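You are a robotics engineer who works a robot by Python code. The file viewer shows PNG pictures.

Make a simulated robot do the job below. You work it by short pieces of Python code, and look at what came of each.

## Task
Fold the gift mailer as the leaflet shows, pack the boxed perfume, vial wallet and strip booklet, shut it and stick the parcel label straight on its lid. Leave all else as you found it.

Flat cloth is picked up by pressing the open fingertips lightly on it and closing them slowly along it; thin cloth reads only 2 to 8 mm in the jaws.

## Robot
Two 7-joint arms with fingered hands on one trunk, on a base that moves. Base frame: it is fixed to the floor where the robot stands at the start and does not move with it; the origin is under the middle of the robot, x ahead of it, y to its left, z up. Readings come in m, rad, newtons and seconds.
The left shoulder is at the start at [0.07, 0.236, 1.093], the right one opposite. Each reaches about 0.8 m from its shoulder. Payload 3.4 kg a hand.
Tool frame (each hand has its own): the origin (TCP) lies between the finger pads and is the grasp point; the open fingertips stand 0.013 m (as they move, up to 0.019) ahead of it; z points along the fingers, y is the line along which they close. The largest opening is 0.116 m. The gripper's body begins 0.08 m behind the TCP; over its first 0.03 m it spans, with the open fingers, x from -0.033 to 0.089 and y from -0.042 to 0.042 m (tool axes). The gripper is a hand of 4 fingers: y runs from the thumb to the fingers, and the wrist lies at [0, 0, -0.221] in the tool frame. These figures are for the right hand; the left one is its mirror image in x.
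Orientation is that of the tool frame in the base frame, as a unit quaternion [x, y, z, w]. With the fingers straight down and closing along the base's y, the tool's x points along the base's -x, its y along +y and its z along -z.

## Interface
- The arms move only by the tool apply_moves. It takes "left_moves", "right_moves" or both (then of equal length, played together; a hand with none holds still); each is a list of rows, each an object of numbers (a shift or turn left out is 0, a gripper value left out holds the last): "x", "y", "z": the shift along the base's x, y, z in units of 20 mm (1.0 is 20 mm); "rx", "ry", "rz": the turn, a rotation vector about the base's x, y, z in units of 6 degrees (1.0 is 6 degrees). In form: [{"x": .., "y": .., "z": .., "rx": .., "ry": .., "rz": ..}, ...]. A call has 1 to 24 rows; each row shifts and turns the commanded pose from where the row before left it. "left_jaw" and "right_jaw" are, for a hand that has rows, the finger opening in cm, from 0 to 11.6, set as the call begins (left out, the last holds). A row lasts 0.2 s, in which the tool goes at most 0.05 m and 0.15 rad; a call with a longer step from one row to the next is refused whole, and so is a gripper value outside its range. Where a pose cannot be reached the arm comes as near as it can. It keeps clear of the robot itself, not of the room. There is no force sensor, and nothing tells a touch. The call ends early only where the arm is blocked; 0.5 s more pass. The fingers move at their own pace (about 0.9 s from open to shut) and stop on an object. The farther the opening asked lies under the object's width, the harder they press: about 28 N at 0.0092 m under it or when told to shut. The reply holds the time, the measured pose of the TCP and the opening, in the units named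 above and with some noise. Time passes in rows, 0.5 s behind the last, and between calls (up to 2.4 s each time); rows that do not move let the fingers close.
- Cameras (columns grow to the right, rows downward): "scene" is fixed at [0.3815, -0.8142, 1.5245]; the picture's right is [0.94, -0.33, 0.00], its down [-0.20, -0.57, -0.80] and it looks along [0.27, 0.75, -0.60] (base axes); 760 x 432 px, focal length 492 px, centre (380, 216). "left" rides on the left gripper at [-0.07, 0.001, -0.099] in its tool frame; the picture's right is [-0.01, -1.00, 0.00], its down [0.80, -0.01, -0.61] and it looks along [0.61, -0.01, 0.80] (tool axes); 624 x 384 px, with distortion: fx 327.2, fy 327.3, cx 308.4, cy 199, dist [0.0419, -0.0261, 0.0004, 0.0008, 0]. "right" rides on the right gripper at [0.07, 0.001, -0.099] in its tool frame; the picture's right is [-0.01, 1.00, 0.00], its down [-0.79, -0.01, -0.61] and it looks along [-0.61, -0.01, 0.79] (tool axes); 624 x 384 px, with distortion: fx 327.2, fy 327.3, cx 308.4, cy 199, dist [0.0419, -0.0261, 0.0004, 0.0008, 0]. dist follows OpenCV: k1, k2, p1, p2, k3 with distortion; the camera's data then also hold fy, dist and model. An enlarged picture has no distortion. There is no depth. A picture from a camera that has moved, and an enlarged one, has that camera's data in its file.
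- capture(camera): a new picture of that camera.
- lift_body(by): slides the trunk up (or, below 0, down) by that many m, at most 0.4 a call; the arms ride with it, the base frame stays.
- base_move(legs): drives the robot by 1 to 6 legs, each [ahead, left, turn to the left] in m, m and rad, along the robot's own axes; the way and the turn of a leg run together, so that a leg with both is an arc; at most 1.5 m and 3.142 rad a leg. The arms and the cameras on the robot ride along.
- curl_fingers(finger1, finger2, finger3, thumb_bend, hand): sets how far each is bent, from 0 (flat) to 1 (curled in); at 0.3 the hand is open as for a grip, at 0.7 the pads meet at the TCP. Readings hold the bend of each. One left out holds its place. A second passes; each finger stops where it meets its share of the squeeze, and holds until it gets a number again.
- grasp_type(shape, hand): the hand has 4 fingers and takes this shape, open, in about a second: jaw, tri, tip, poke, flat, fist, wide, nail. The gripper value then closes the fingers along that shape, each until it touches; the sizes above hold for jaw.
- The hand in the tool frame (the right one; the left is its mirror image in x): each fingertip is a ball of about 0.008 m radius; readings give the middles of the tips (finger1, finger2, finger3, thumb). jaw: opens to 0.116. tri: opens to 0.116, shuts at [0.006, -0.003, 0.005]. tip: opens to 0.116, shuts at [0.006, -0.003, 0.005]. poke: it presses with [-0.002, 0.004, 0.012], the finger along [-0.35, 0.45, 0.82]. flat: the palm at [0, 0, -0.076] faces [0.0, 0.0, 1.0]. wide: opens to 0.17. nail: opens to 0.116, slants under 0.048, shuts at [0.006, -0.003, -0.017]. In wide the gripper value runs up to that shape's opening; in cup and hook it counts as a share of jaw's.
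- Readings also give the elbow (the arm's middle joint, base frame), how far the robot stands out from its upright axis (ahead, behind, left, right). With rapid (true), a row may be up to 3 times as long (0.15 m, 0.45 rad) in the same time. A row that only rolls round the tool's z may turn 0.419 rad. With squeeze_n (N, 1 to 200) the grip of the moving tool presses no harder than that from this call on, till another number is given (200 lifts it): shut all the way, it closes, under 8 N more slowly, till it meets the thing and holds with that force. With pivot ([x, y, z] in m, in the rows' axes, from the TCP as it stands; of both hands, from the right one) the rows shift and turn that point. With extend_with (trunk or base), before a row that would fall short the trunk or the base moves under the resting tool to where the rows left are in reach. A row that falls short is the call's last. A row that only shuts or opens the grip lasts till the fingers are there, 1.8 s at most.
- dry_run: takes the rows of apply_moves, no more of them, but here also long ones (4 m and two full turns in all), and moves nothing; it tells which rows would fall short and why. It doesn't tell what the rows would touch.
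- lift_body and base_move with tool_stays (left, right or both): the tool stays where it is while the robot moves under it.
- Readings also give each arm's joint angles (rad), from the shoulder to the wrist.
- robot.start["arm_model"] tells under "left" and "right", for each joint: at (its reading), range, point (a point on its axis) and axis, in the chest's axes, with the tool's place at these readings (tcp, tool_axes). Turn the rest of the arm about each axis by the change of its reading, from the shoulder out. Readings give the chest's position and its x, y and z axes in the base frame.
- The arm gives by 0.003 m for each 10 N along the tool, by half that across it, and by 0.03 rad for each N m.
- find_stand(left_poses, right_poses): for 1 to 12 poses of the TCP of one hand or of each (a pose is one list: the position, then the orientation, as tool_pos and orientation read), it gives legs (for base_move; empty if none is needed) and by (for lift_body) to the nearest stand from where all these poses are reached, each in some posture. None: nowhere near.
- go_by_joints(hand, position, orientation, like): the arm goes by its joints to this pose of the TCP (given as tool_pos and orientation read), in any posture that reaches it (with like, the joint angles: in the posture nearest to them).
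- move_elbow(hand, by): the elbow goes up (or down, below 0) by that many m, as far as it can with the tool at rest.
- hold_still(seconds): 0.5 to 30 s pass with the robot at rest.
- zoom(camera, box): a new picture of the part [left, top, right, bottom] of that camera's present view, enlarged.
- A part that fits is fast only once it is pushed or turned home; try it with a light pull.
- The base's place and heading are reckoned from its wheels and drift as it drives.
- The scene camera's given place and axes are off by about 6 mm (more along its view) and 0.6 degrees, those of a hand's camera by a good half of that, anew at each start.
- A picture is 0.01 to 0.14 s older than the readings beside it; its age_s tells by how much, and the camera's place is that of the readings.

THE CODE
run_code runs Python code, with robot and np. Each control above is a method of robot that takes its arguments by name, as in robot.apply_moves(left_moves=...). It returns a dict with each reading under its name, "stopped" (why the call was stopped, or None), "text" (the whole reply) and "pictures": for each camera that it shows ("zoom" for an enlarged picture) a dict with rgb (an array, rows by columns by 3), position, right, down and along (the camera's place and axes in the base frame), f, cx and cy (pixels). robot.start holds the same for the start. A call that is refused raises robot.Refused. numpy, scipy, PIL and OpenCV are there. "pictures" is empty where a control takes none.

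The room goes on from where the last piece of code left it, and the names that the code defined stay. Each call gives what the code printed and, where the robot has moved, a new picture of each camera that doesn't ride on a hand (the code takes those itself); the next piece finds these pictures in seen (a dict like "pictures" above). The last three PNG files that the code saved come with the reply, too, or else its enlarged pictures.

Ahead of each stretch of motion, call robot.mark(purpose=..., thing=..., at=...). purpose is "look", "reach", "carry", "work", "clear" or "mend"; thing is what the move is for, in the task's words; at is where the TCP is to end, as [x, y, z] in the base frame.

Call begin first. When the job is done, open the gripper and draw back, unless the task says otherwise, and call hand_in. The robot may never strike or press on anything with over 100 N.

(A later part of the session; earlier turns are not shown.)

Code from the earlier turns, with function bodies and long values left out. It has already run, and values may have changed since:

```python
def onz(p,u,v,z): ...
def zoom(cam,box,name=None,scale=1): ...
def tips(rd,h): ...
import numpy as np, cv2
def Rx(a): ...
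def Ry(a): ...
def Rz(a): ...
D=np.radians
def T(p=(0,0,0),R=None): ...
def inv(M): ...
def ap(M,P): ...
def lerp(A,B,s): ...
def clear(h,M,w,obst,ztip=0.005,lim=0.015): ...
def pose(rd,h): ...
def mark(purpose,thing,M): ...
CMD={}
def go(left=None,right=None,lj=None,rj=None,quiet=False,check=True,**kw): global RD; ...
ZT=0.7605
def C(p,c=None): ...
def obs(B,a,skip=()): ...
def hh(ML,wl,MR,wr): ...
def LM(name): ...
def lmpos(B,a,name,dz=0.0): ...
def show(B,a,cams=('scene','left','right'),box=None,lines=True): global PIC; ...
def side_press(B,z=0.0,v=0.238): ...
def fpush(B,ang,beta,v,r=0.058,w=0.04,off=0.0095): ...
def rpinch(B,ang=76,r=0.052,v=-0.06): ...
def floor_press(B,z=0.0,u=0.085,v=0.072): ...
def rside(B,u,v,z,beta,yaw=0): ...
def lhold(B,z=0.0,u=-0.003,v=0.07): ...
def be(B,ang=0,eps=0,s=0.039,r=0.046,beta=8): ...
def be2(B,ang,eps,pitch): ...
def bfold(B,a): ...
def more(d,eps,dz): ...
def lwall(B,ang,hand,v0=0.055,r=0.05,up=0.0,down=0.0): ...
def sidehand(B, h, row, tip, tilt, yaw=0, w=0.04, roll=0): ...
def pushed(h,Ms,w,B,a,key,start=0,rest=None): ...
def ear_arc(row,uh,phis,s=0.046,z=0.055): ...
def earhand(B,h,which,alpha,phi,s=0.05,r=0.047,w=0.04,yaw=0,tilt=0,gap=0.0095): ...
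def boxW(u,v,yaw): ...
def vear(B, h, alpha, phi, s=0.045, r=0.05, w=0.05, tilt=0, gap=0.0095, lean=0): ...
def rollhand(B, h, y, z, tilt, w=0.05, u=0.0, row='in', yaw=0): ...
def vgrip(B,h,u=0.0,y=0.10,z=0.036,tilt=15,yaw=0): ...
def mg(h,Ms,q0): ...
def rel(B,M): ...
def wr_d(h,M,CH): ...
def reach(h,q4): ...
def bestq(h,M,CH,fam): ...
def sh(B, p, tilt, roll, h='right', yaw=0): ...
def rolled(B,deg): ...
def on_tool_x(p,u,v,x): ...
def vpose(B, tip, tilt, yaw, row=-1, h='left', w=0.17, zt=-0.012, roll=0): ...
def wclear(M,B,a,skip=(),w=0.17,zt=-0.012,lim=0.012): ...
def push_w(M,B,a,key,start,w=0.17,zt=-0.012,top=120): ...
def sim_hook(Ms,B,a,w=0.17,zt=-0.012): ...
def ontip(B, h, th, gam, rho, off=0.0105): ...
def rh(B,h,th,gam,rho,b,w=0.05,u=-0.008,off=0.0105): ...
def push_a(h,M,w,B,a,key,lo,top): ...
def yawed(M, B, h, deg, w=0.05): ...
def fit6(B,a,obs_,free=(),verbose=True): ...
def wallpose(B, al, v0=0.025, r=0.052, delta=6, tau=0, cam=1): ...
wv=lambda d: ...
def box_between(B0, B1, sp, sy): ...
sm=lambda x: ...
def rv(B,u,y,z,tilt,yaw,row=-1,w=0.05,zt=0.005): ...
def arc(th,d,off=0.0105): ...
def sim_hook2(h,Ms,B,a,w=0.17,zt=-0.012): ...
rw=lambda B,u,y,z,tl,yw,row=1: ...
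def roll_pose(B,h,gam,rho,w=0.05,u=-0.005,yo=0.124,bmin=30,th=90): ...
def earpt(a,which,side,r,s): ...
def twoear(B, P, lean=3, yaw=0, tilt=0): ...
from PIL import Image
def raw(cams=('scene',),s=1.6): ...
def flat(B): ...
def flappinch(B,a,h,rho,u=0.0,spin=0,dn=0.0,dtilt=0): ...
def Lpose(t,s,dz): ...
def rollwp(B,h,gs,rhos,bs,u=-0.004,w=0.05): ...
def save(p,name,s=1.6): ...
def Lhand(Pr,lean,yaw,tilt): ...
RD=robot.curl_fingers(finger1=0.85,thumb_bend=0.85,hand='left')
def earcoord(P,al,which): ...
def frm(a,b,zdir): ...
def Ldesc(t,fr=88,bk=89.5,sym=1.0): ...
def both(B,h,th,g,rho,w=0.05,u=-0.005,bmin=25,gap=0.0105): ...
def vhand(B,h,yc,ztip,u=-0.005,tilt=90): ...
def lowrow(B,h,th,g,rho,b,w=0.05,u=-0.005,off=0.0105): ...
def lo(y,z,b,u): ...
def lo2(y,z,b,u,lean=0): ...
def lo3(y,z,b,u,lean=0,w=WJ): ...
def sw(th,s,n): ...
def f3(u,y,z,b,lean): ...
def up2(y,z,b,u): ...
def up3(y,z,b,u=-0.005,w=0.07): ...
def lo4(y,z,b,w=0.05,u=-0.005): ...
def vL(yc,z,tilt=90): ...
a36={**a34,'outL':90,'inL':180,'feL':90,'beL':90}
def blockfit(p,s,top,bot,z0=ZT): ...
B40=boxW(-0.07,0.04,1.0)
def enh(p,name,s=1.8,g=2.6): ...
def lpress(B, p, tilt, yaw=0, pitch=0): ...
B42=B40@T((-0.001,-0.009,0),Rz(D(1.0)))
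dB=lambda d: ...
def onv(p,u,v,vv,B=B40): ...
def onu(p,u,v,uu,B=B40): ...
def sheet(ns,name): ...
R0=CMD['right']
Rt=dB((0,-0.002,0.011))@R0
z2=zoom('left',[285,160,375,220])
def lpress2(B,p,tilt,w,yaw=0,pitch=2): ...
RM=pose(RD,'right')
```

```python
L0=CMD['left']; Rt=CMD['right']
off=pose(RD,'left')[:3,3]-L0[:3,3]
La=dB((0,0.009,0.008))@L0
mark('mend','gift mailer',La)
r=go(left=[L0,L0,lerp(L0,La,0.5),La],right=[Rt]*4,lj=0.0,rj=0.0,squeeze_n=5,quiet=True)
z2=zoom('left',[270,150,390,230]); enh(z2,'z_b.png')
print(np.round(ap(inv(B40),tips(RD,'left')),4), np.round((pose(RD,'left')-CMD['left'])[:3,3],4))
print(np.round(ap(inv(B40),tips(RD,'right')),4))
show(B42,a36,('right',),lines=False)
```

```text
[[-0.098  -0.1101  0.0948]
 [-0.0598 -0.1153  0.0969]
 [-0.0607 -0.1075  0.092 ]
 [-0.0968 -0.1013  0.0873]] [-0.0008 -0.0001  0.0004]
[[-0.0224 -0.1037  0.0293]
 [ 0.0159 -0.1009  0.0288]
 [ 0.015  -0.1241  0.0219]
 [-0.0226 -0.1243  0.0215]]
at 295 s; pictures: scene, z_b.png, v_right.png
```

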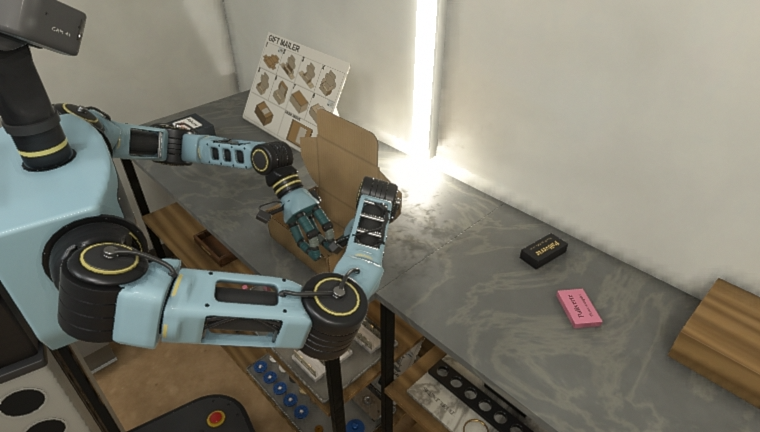

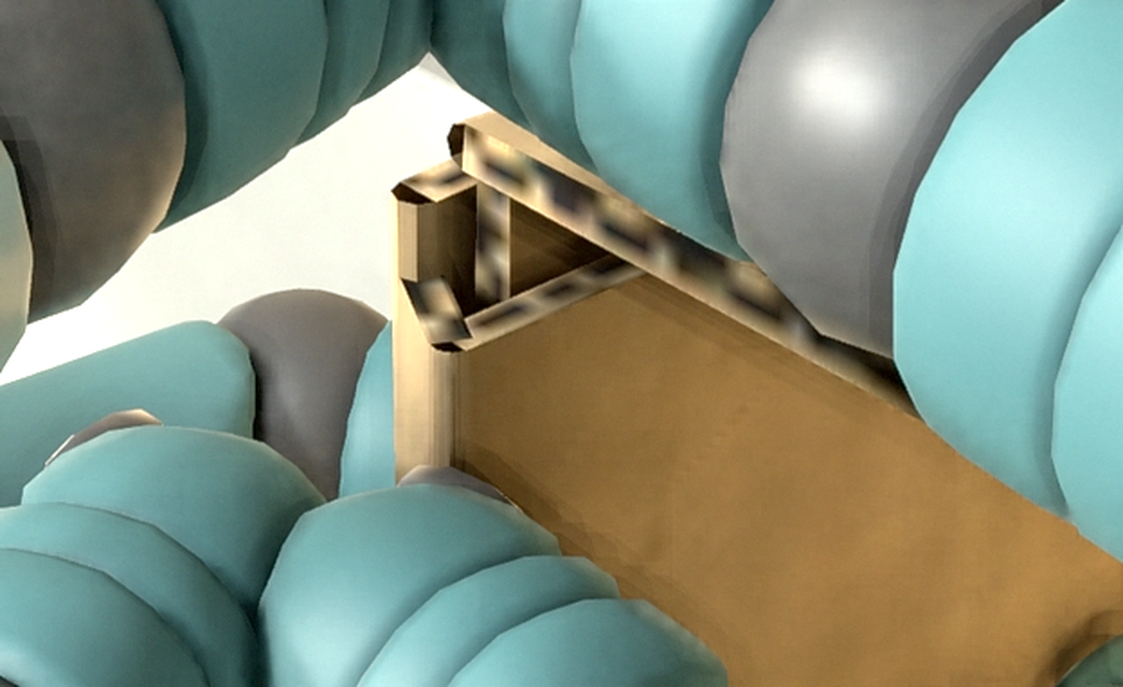

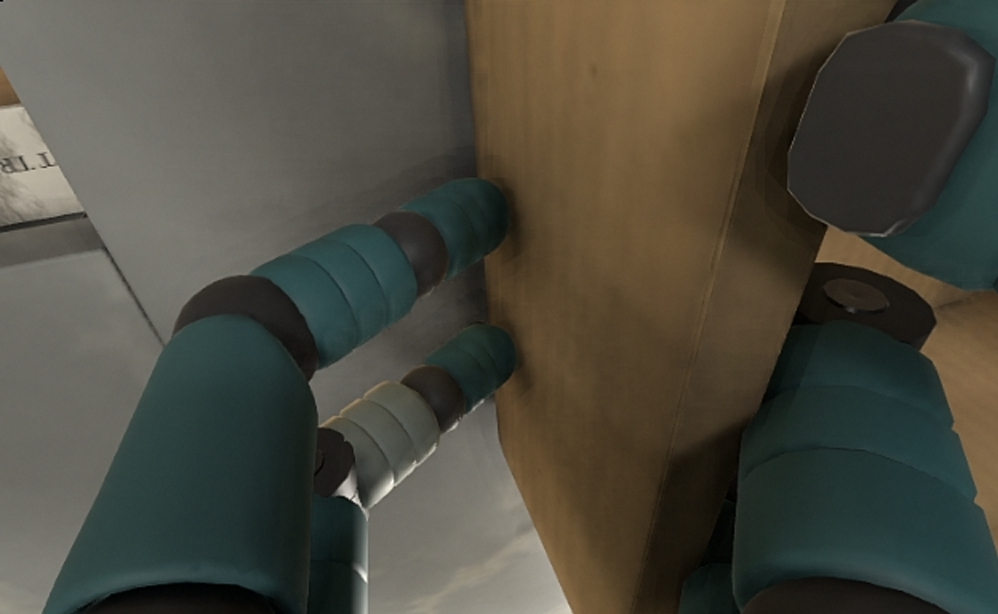

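```python
z2c=C(z2,'left'); pr=PIC['right']
for uu in (-0.0705,-0.0725,-0.0745):
    print(uu,[np.round(onu(z2c,u/1.8,v/1.8,uu),4).tolist() for u,v in [(401,279),(432,345),(469,335)]])
for vv in (-0.110,-0.113,-0.116):
    print(vv,np.round(onv(pr,890/1.6,5/1.6,vv),4),np.round(onv(pr,825/1.6,230/1.6,vv),4),np.round(onv(pr,745/1.6,420/1.6,vv),4))
print('foot',[np.round(ap(inv(B40),onz(pr,u/1.6,v/1.6,ZT+0.001)),4).tolist() for u,v in [(465,0),(485,250),(498,435)]])
z=zoom('scene',[316,234,362,264]); save(z,'z_a.png',1.8); zc=C(z,'scene')
```

```text
-0.0705 [[-0.0705, -0.1168, 0.0827], [-0.0705, -0.1116, 0.0853], [-0.0705, -0.1111, 0.0834]]
-0.0725 [[-0.0725, -0.1145, 0.0848], [-0.0725, -0.1094, 0.0873], [-0.0725, -0.1089, 0.0855]]
-0.0745 [[-0.0745, -0.1121, 0.0868], [-0.0745, -0.1072, 0.0893], [-0.0745, -0.1067, 0.0875]]
-0.11 [-0.0633 -0.11    0.0837] [-0.0448 -0.11    0.0857] [-0.0171 -0.11    0.0851]
-0.113 [-0.0638 -0.113   0.0862] [-0.0465 -0.113   0.088 ] [-0.0207 -0.113   0.0875]
-0.116 [-0.0643 -0.116   0.0886] [-0.0483 -0.116   0.0903] [-0.0244 -0.116   0.0899]
foot [[-0.0563, -0.1217, 0.001], [0.0012, -0.1198, 0.001], [0.0776, -0.118, 0.001]]
at 295 s; pictures: z_a.png
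```

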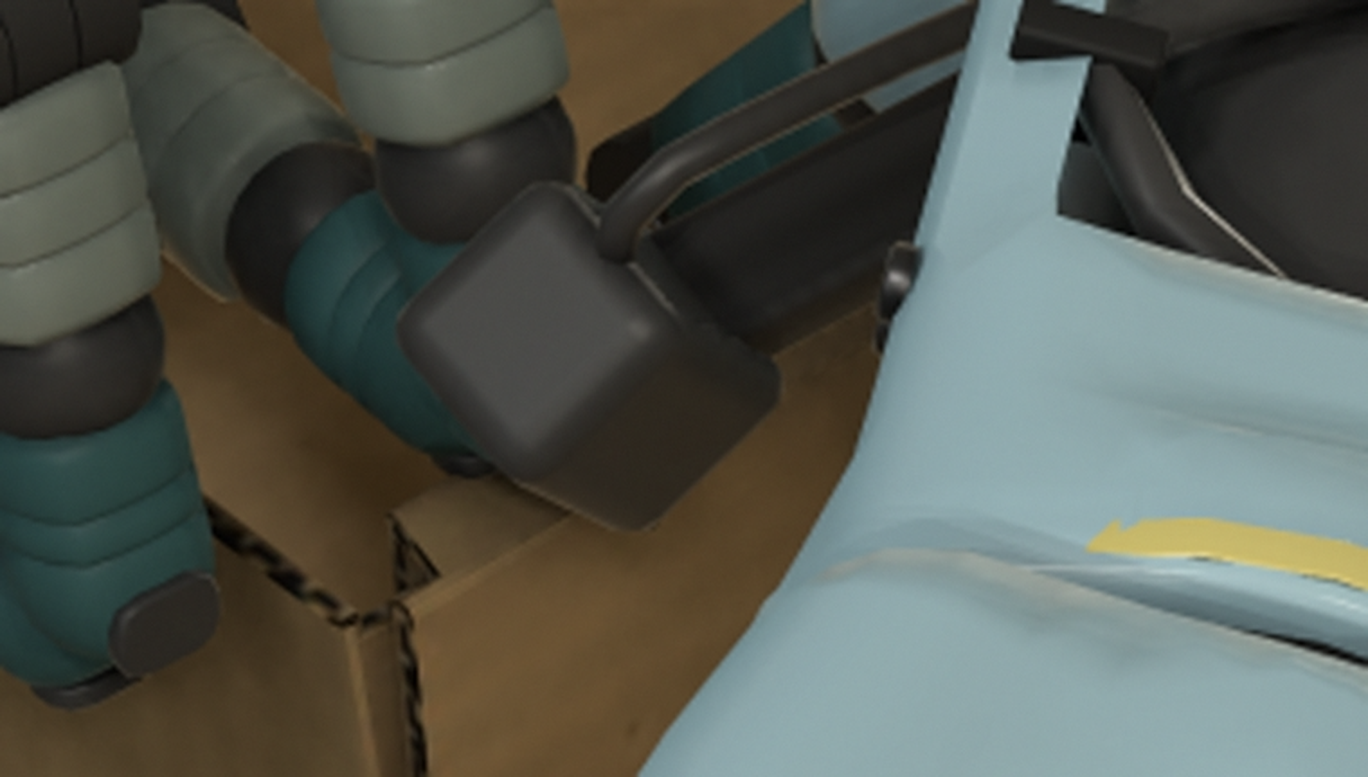

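```python
L0=CMD['left']
LP2=lpress2(B40,(-0.0595,-0.1105,0.0935),44,0.016)
Lb=T((0,0,0.012))@LP2
r=go(left=[dB((0,0.001,0.006))@L0,lerp(dB((0,0,0.007))@L0,Lb,0.6),Lb],quiet=True)
r=go(left=[Lb,T((0,0,0.006))@LP2,T((0,0,0.001))@LP2],lj=0.016,squeeze_n=200)
z2=zoom('left',[270,150,390,230]); enh(z2,'z_b.png')
print(np.round(ap(inv(B40),tips(RD,'left')),4), np.round((pose(RD,'left')-CMD['left'])[:3,3],4))
print(np.round(ap(inv(B40),tips(RD,'right')),4))
show(B42,a36,('right','left'),lines=False)
```

```text
left pos [ 0.5202 -0.053   0.8483] err mm [ 0.4 -2.1  1.1] deg [-0.4 -0.1 -0.1] w 0.0178 q [ 0.9   0.62 -1.11  1.95  1.32 -1.04 -0.31]
t 297.9 stopped None chest z 1.0948
[[-0.0978 -0.1128  0.0954]
 [-0.0597 -0.1127  0.0958]
 [-0.06   -0.0892  0.0739]
 [-0.0971 -0.0883  0.0743]] [ 0.0004 -0.0021  0.0011]
[[-0.0223 -0.1038  0.0292]
 [ 0.016  -0.101   0.0287]
 [ 0.0151 -0.1241  0.0218]
 [-0.0225 -0.1244  0.0214]]
at 298 s; pictures: scene, z_b.png, v_right.png, v_left.png
```

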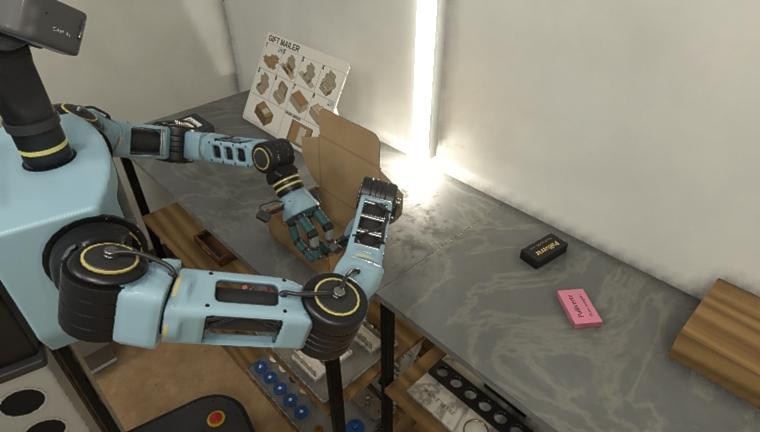

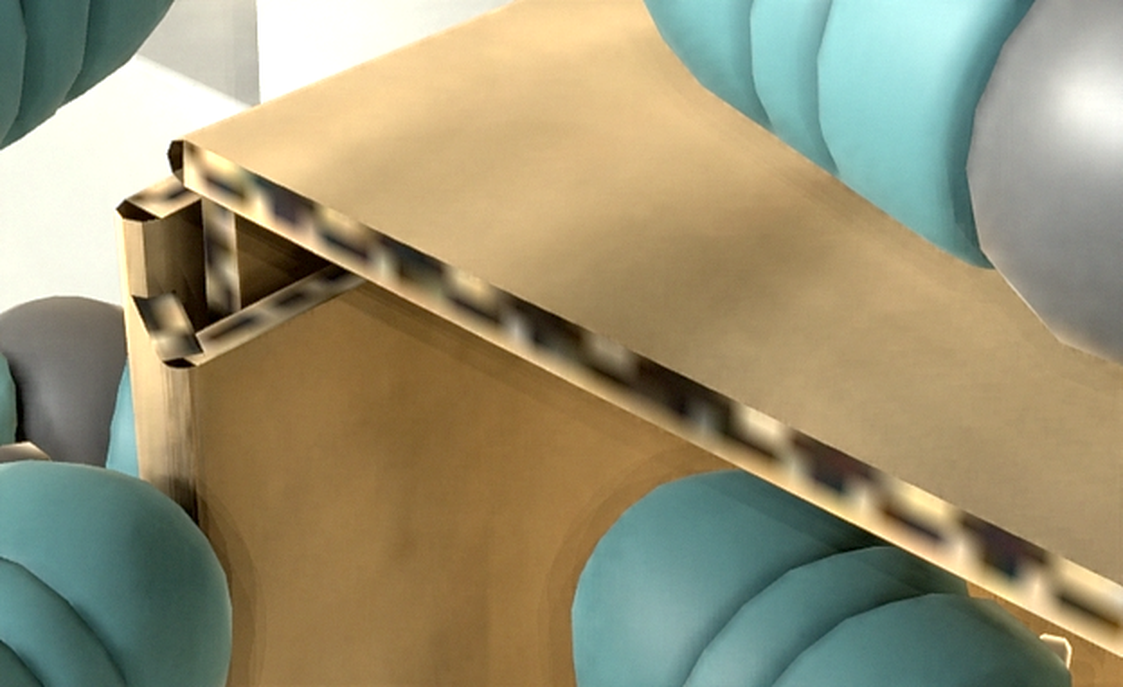

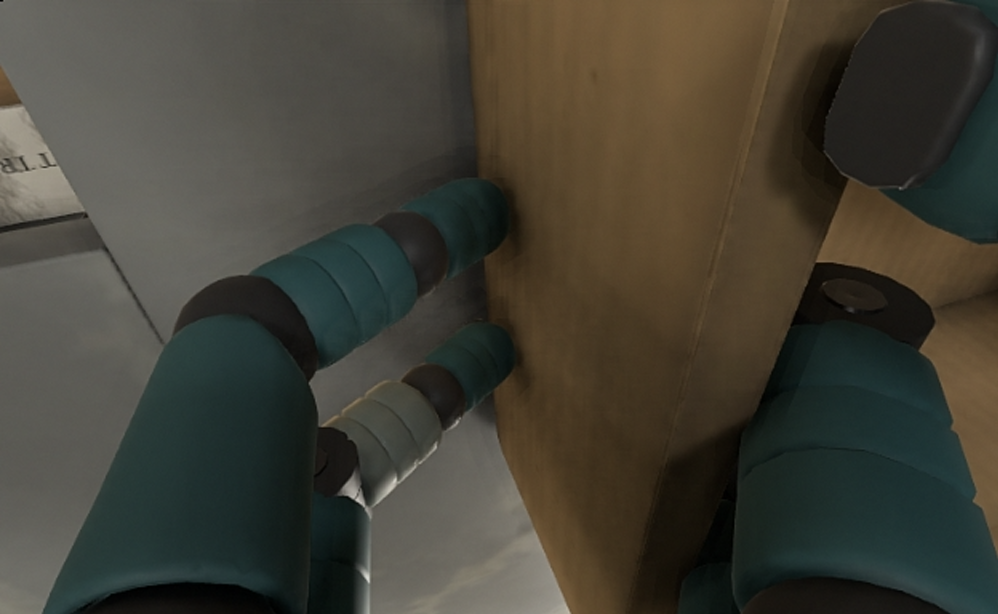

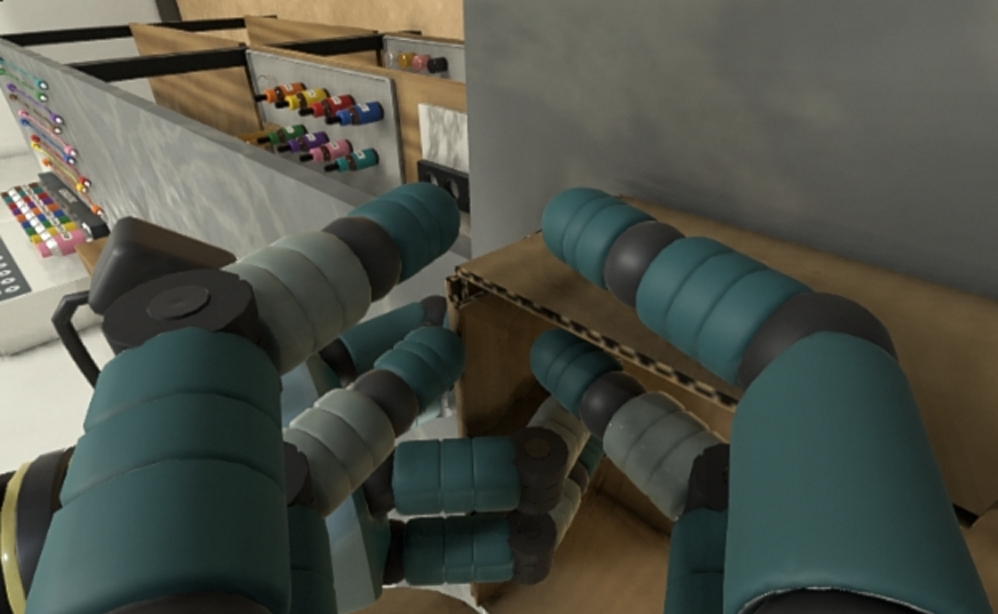

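```python
def spine(name='z_b.png',box=(255,150,375,230)):
    global z2,z2c
    z2=zoom('left',list(box)); enh(z2,name); z2c=C(z2,'left')
    print('L',np.round(ap(inv(B40),tips(RD,'left'))[1],4),'err',np.round(B40[:3,:3].T@(pose(RD,'left')-CMD['left'])[:3,3],4),'R',np.round(ap(inv(B40),tips(RD,'right'))[[1,2],1:],4).tolist())
L0=CMD['left']
mark('work','gift mailer',dB((0,0.0015,-0.012))@L0)
r=go(left=[dB((0,0.0015,-0.004))@L0,dB((0,0.0015,-0.0075))@L0],quiet=True)
spine('z_a.png')
r=go(right=[CMD['right']]*2,rj=0.04,quiet=True)
spine('z_b.png')
```

```text
L [-0.0607 -0.1128  0.0886] err [-0.0008 -0.0021  0.0006] R [[-0.1027, 0.028], [-0.1253, 0.0198]]
L [-0.0606 -0.1127  0.0876] err [-0.0007 -0.0025  0.0008] R [[-0.0927, 0.0297], [-0.1478, 0.0134]]
at 301 s; pictures: scene, z_a.png, z_b.png
```

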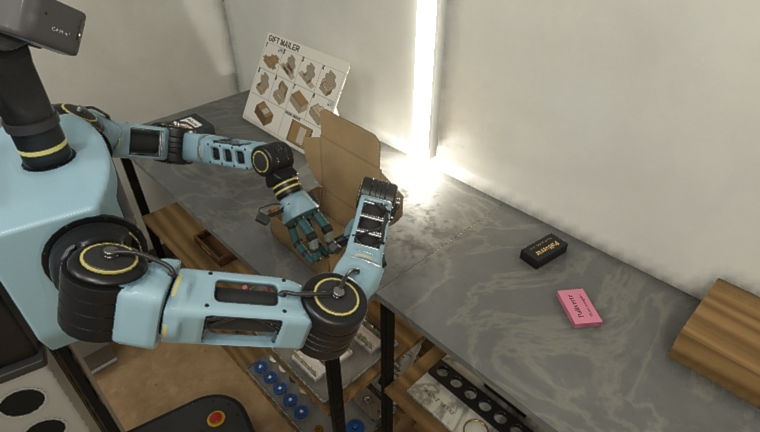

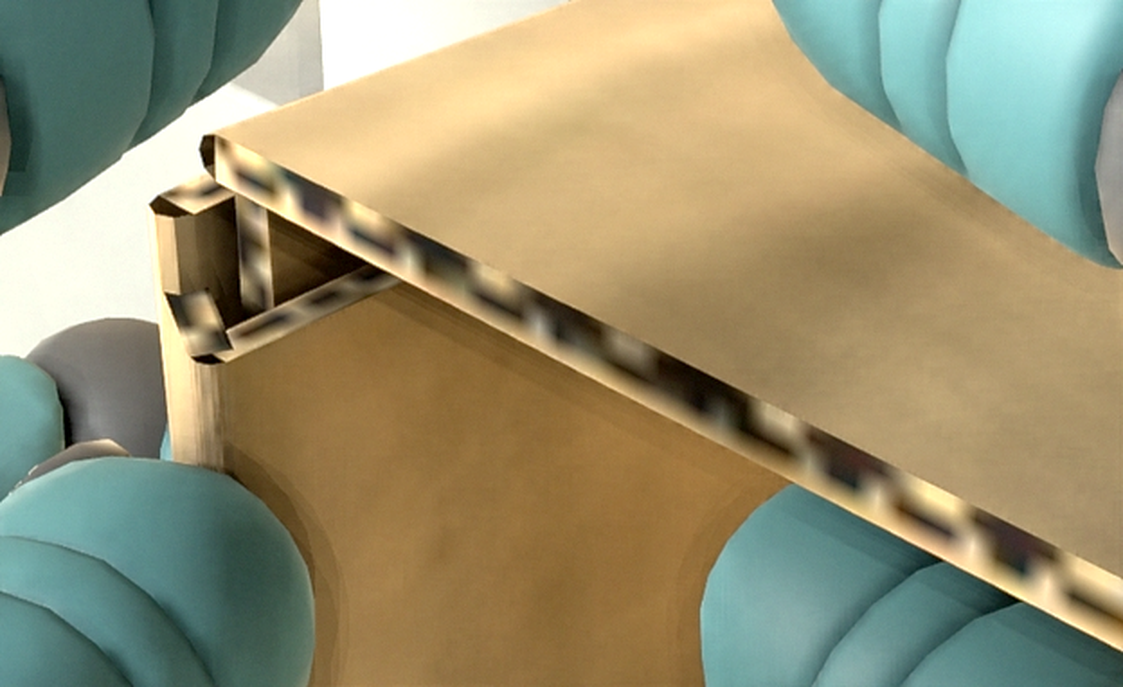

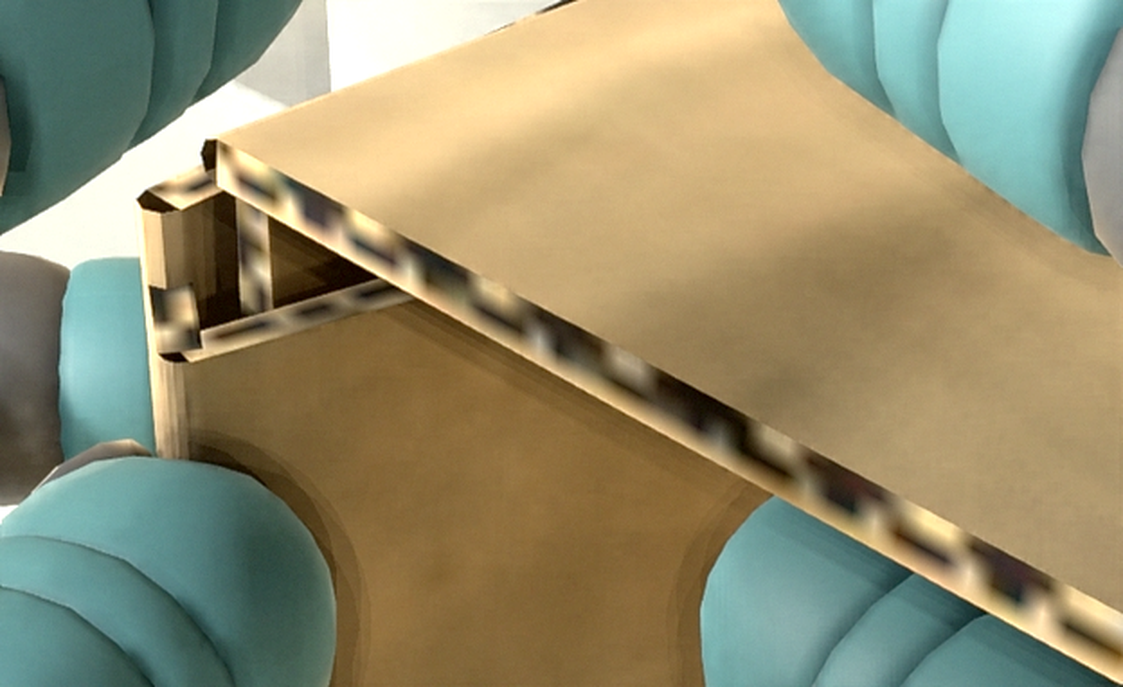

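```python
for uu in (-0.0705,-0.0725):
    print(uu,[np.round(onu(z2c,u/1.8,v/1.8,uu),4).tolist() for u,v in [(150,290),(160,355),(200,348),(190,362),(410,298)]])
show(B42,a36,('right','left'),lines=False)
z=zoom('scene',[316,234,362,264]); save(z,'z_a.png',1.8); zc=C(z,'scene')
print(np.round(ap(inv(B40),tips(RD,'left')),4))
```

```text
-0.0705 [[-0.0705, -0.1221, 0.0792], [-0.0705, -0.1174, 0.0825], [-0.0705, -0.1165, 0.0808], [-0.0705, -0.1159, 0.0819], [-0.0705, -0.1127, 0.0707]]
-0.0725 [[-0.0725, -0.1196, 0.0811], [-0.0725, -0.115, 0.0843], [-0.0725, -0.1141, 0.0826], [-0.0725, -0.1136, 0.0837], [-0.0725, -0.1104, 0.0728]]
[[-0.0981 -0.1117  0.0876]
 [-0.0606 -0.1127  0.0876]
 [-0.0603 -0.0882  0.0661]
 [-0.0972 -0.0879  0.0658]]
at 301 s; pictures: v_right.png, v_left.png, z_a.png
```

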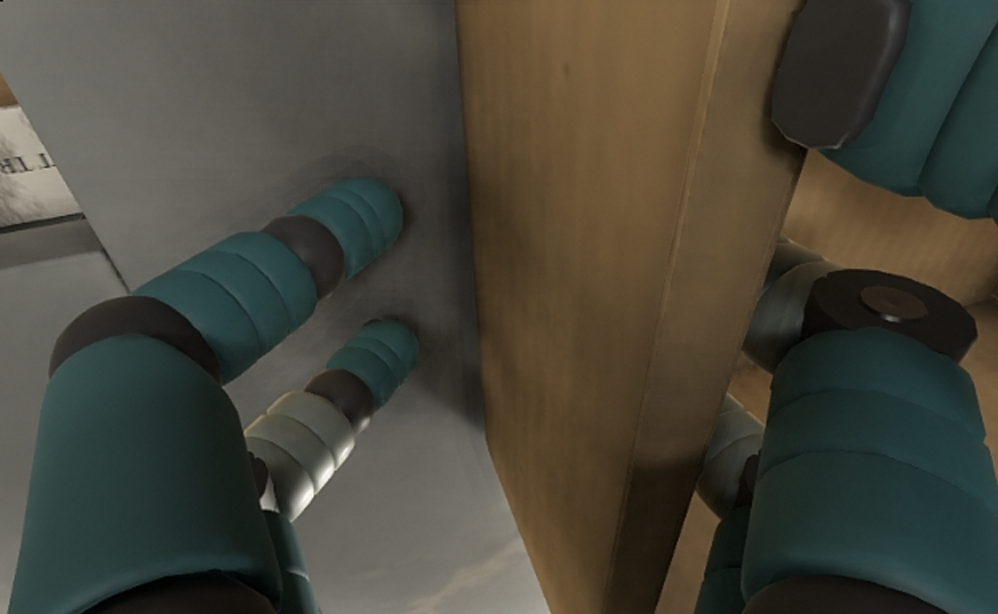

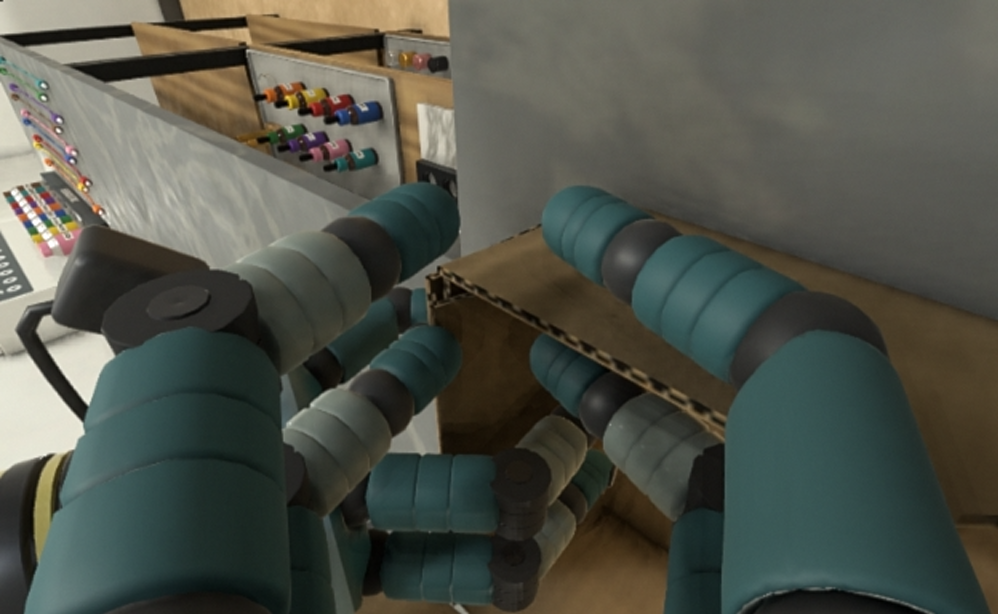

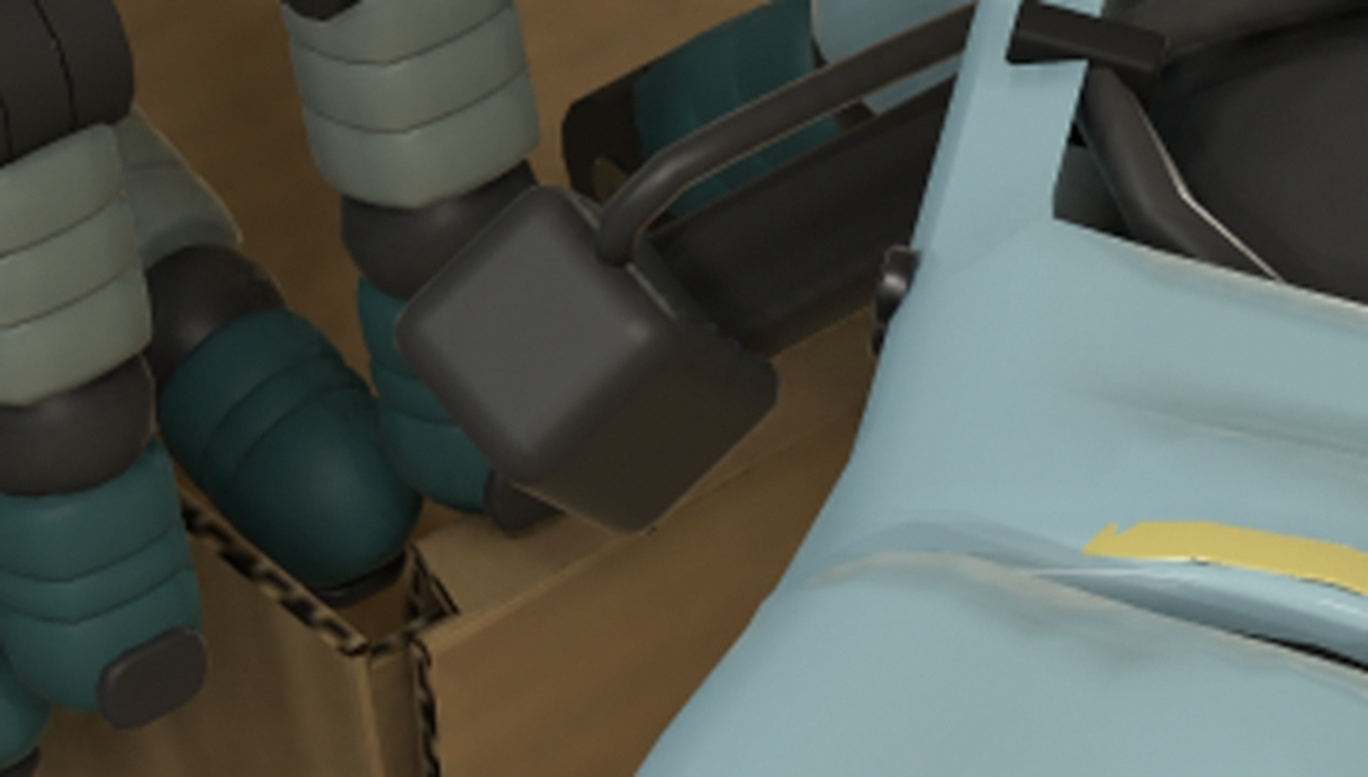

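```python
L0=CMD['left']
r=go(right=[CMD['right']]*3,rj=0.0,squeeze_n=5,quiet=True)
r=go(left=[dB((0,0.0005,0.004))@L0,dB((0,-0.002,0.008))@L0],quiet=True)
spine('z_b.png')
show(B42,a36,('right',),lines=False)
```

```text
L [-0.0604 -0.1093  0.0906] err [-0.0009 -0.0019 -0.0014] R [[-0.1018, 0.0279], [-0.123, 0.0226]]
at 305 s; pictures: scene, z_b.png, v_right.png
```

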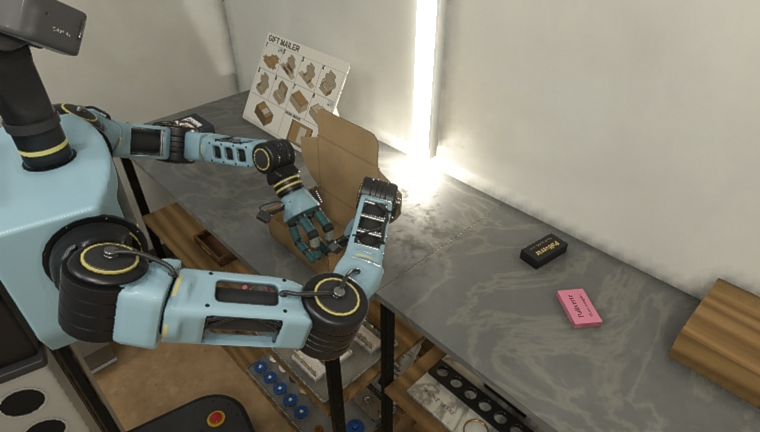

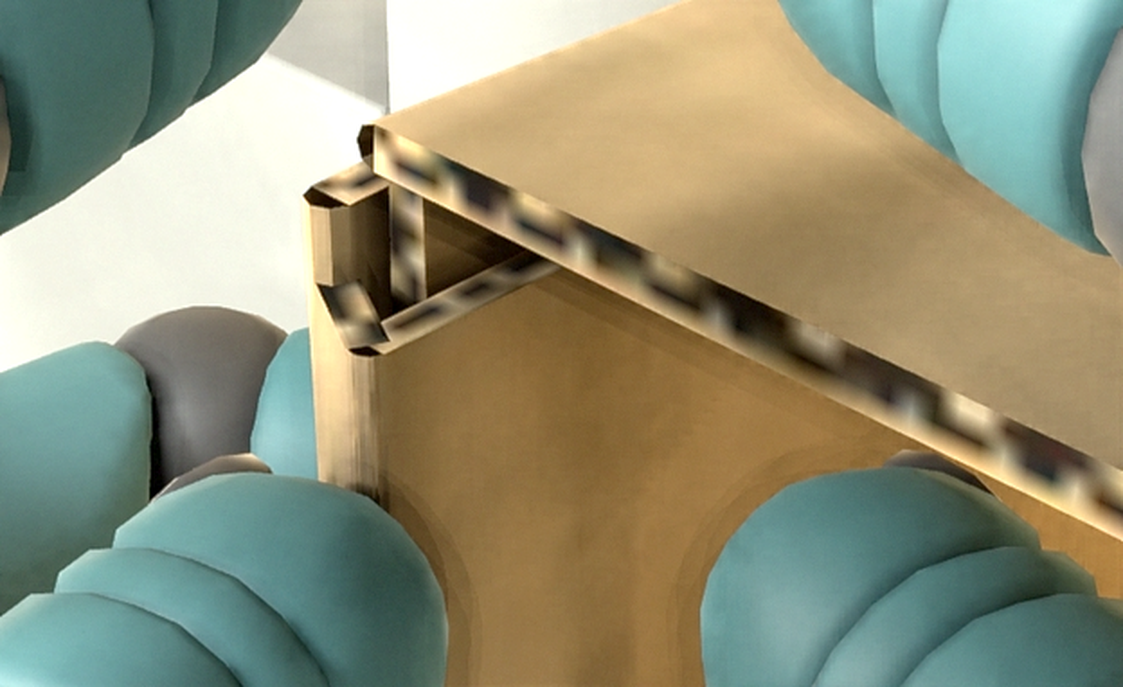

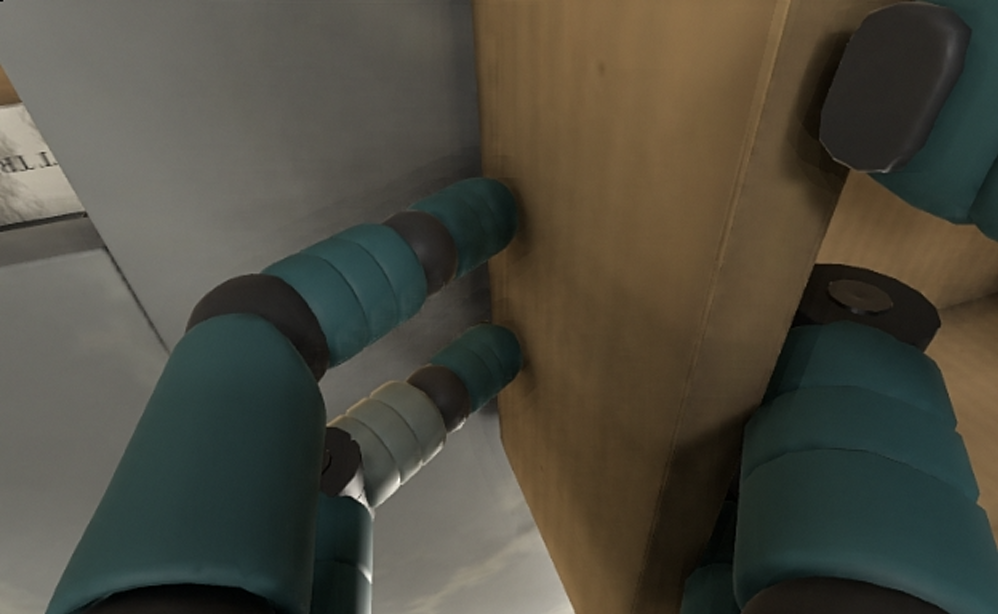

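```python
print(RD['left_fingertips'],RD['left_bend'],RD['left_width'])
print(np.round(ap(inv(B40),tips(RD,'left')),4))
for uu in (-0.0705,-0.0725):
    print(uu,[np.round(onu(z2c,u/1.8,v/1.8,uu),4).tolist() for u,v in [(316,284),(348,349),(385,340)]])
pr=PIC['right']
for vv in (-0.110,-0.113,-0.116):
    print(vv,np.round(onv(pr,850/1.6,172/1.6,vv),4),np.round(onv(pr,815/1.6,262/1.6,vv),4),np.round(onv(pr,750/1.6,410/1.6,vv),4))
print('foot',[np.round(ap(inv(B40),onz(pr,u/1.6,v/1.6,ZT+0.001)),4).tolist() for u,v in [(470,0),(487,260),(501,435)]])
z=zoom('scene',[316,234,362,264]); save(z,'z_a.png',1.8); zc=C(z,'scene')
```

```text
[[-0.0188, 0.016, 0.0057], [0.0189, 0.0114, 0.0037], [0.0189, -0.0159, 0.0032], [-0.018, -0.0163, 0.0045]] [0.64, 0.68, 0.65, 0.65] 0.0152
[[-0.0982 -0.1131  0.0935]
 [-0.0604 -0.1093  0.0906]
 [-0.0605 -0.0895  0.0719]
 [-0.0974 -0.0892  0.0717]]
-0.0705 [[-0.0705, -0.1178, 0.0804], [-0.0705, -0.1126, 0.0832], [-0.0705, -0.112, 0.0814]]
-0.0725 [[-0.0725, -0.1154, 0.0825], [-0.0725, -0.1104, 0.0852], [-0.0725, -0.1098, 0.0835]]
-0.11 [-0.0506 -0.11    0.0857] [-0.0413 -0.11    0.0859] [-0.0191 -0.11    0.0852]
-0.113 [-0.0519 -0.113   0.088 ] [-0.0433 -0.113   0.0882] [-0.0225 -0.113   0.0875]
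-0.116 [-0.0532 -0.116   0.0904] [-0.0452 -0.116   0.0905] [-0.026  -0.116   0.0899]
foot [[-0.0562, -0.1208, 0.001], [0.0044, -0.1194, 0.001], [0.0781, -0.1169, 0.001]]
at 305 s; pictures: z_a.png
```

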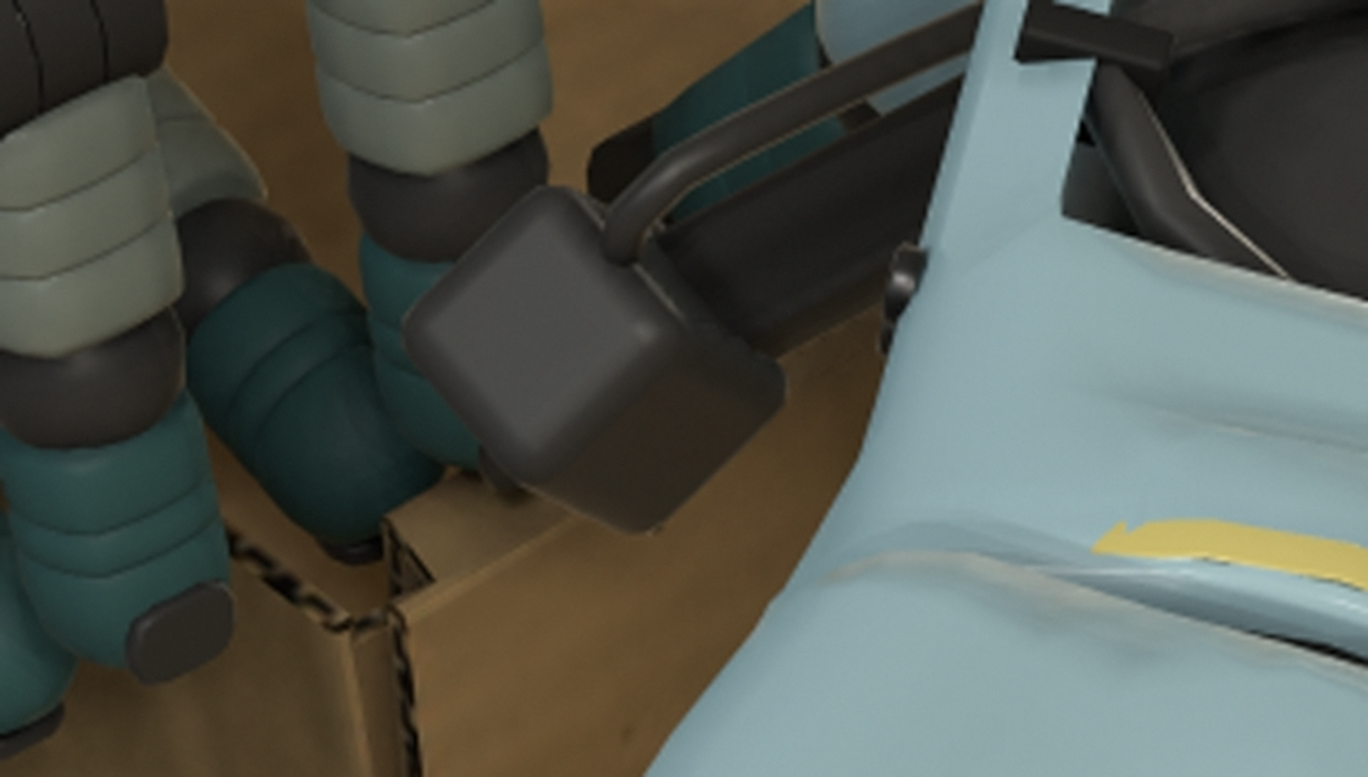

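```python
L0=CMD['left']
r=go(left=[dB((0,0.0005,0.004))@L0,dB((0,-0.001,0.005))@L0],lj=0.0195,quiet=True)
spine('z_a.png')
tp=ap(inv(B40),tips(RD,'left'))[1]
L0=CMD['left']
d=np.array([0,-0.1140-tp[1],0.088-tp[2]]); print(d)
r=go(left=[dB((0,d[1],d[2]*0.4))@L0,dB((0,d[1],d[2]*0.8))@L0,dB(d)@L0],quiet=True)
spine('z_b.png')
```

```text
L [-0.0596 -0.1162  0.1027] err [ 0.0003 -0.0021  0.0018] R [[-0.102, 0.0279], [-0.1232, 0.0225]]
[ 0.          0.00222319 -0.01470963]
L [-0.0574 -0.1149  0.0893] err [ 0.0019 -0.001   0.002 ] R [[-0.1021, 0.0275], [-0.1237, 0.0221]]
at 307 s; pictures: scene, z_a.png, z_b.png
```

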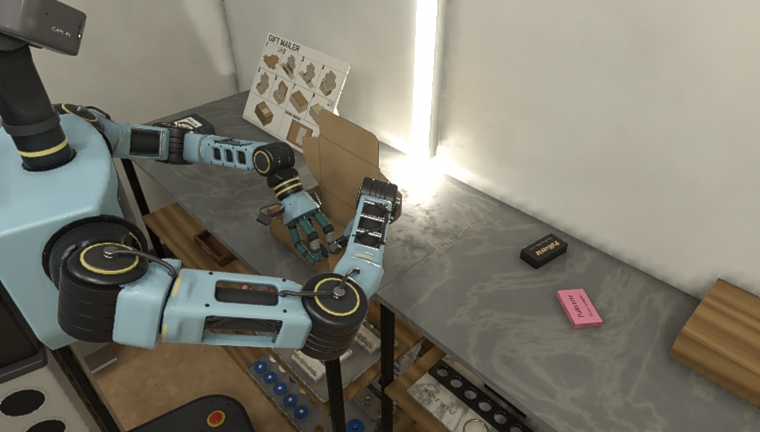

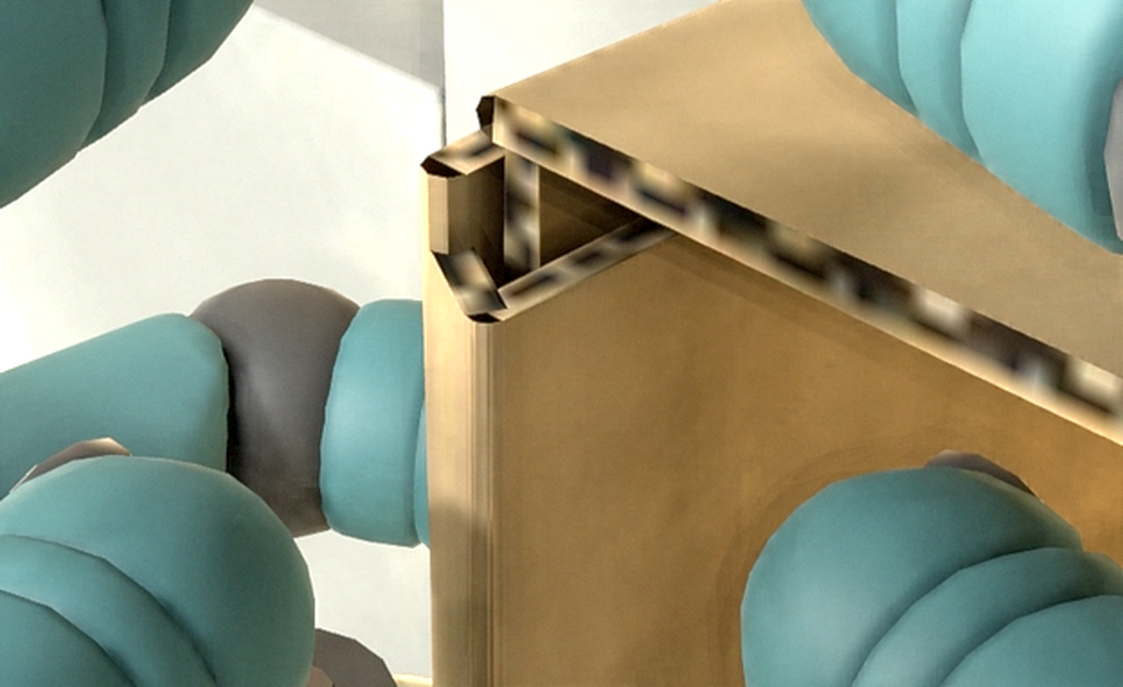

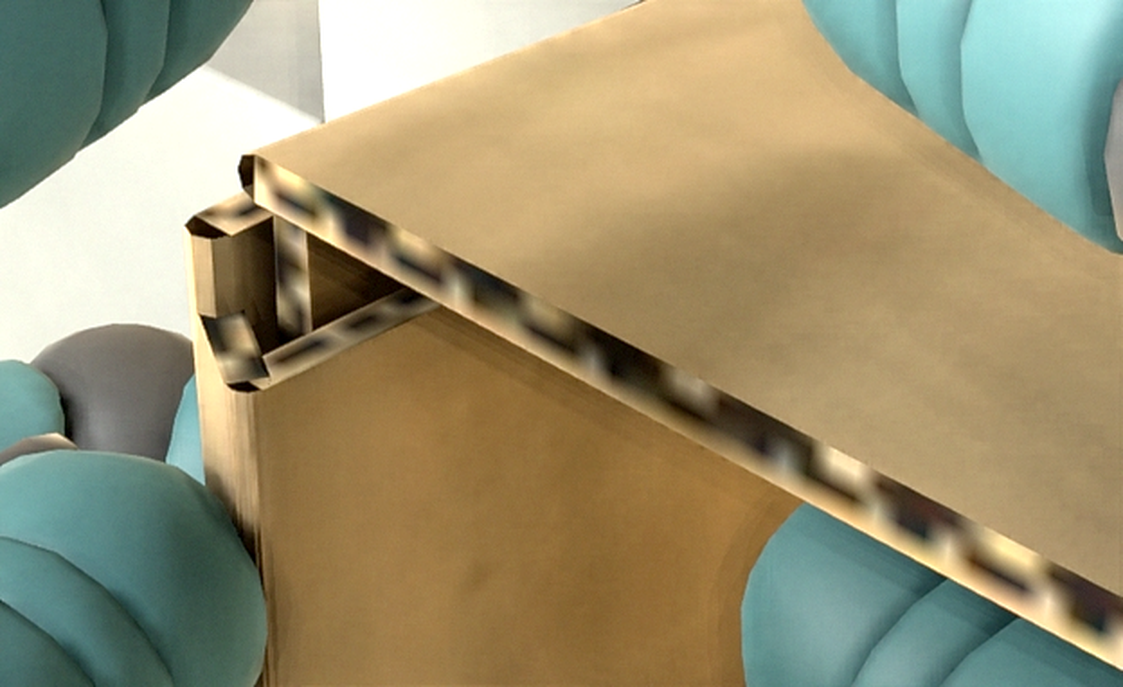

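```python
L0=CMD['left']
r=go(left=[dB((-0.001,0.002,-0.004))@L0],quiet=True)
spine('z_b.png',box=(235,150,355,230)); print(RD['left_fingertips'],RD['left_bend'],RD['left_width'])
```

```text
L [-0.059 -0.114  0.089] err [ 0.0017 -0.0012  0.0039] R [[-0.1021, 0.0278], [-0.1238, 0.0227]]
[[-0.0189, 0.018, 0.0051], [0.0188, 0.0222, 0.0051], [0.019, -0.0172, 0.0043], [-0.0186, -0.0172, 0.0056]] [0.63, 0.6, 0.63, 0.64] 0.0192
at 308 s; pictures: scene, z_b.png
```

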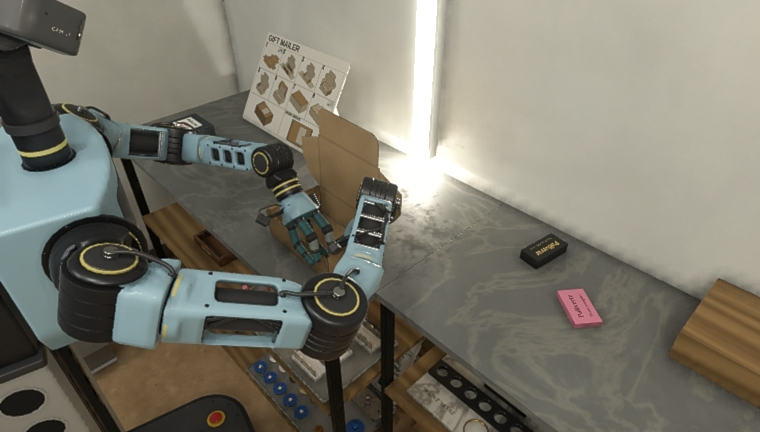

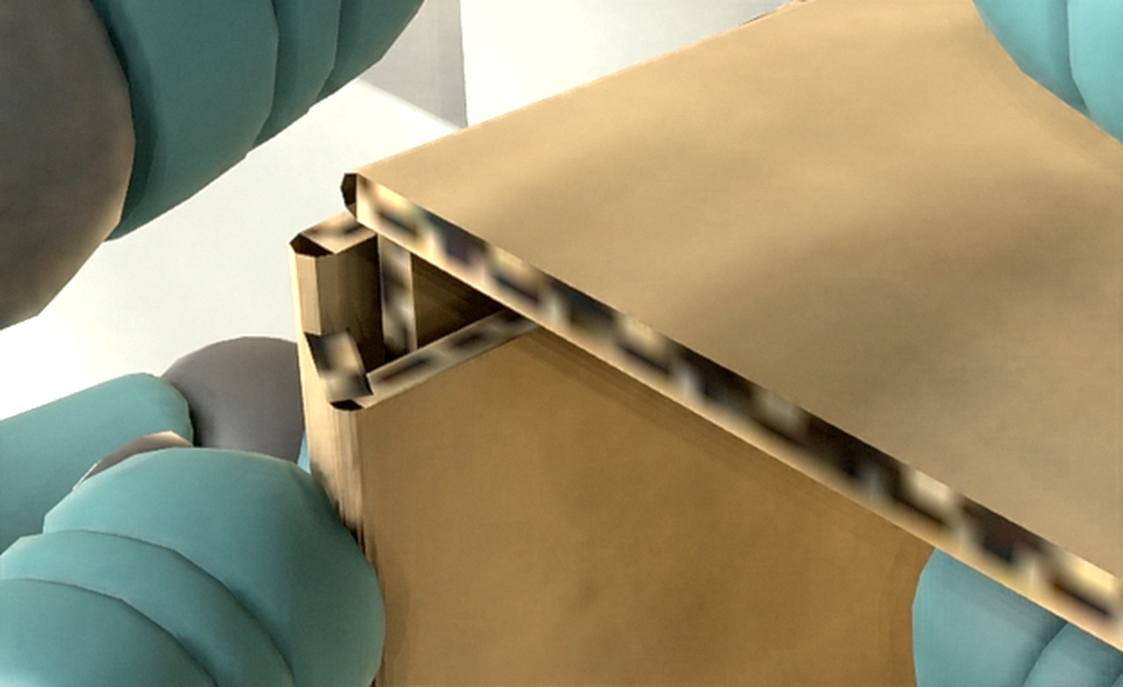

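```python
L0=CMD['left']
r=go(left=[dB((-0.0005,0.002,-0.003))@L0,dB((-0.001,0.004,-0.006))@L0],quiet=True)
spine('z_b.png',box=(225,150,345,230)); print(RD['left_fingertips'],RD['left_bend'],RD['left_width'])
```

```text
L [-0.0609 -0.1133  0.0866] err [ 0.0011 -0.0026  0.0073] R [[-0.1022, 0.0277], [-0.124, 0.0226]]
[[-0.0189, 0.018, 0.0051], [0.0187, 0.0235, 0.0066], [0.019, -0.0172, 0.0043], [-0.0186, -0.0172, 0.0056]] [0.63, 0.59, 0.63, 0.64] 0.0191
at 309 s; pictures: scene, z_b.png
```

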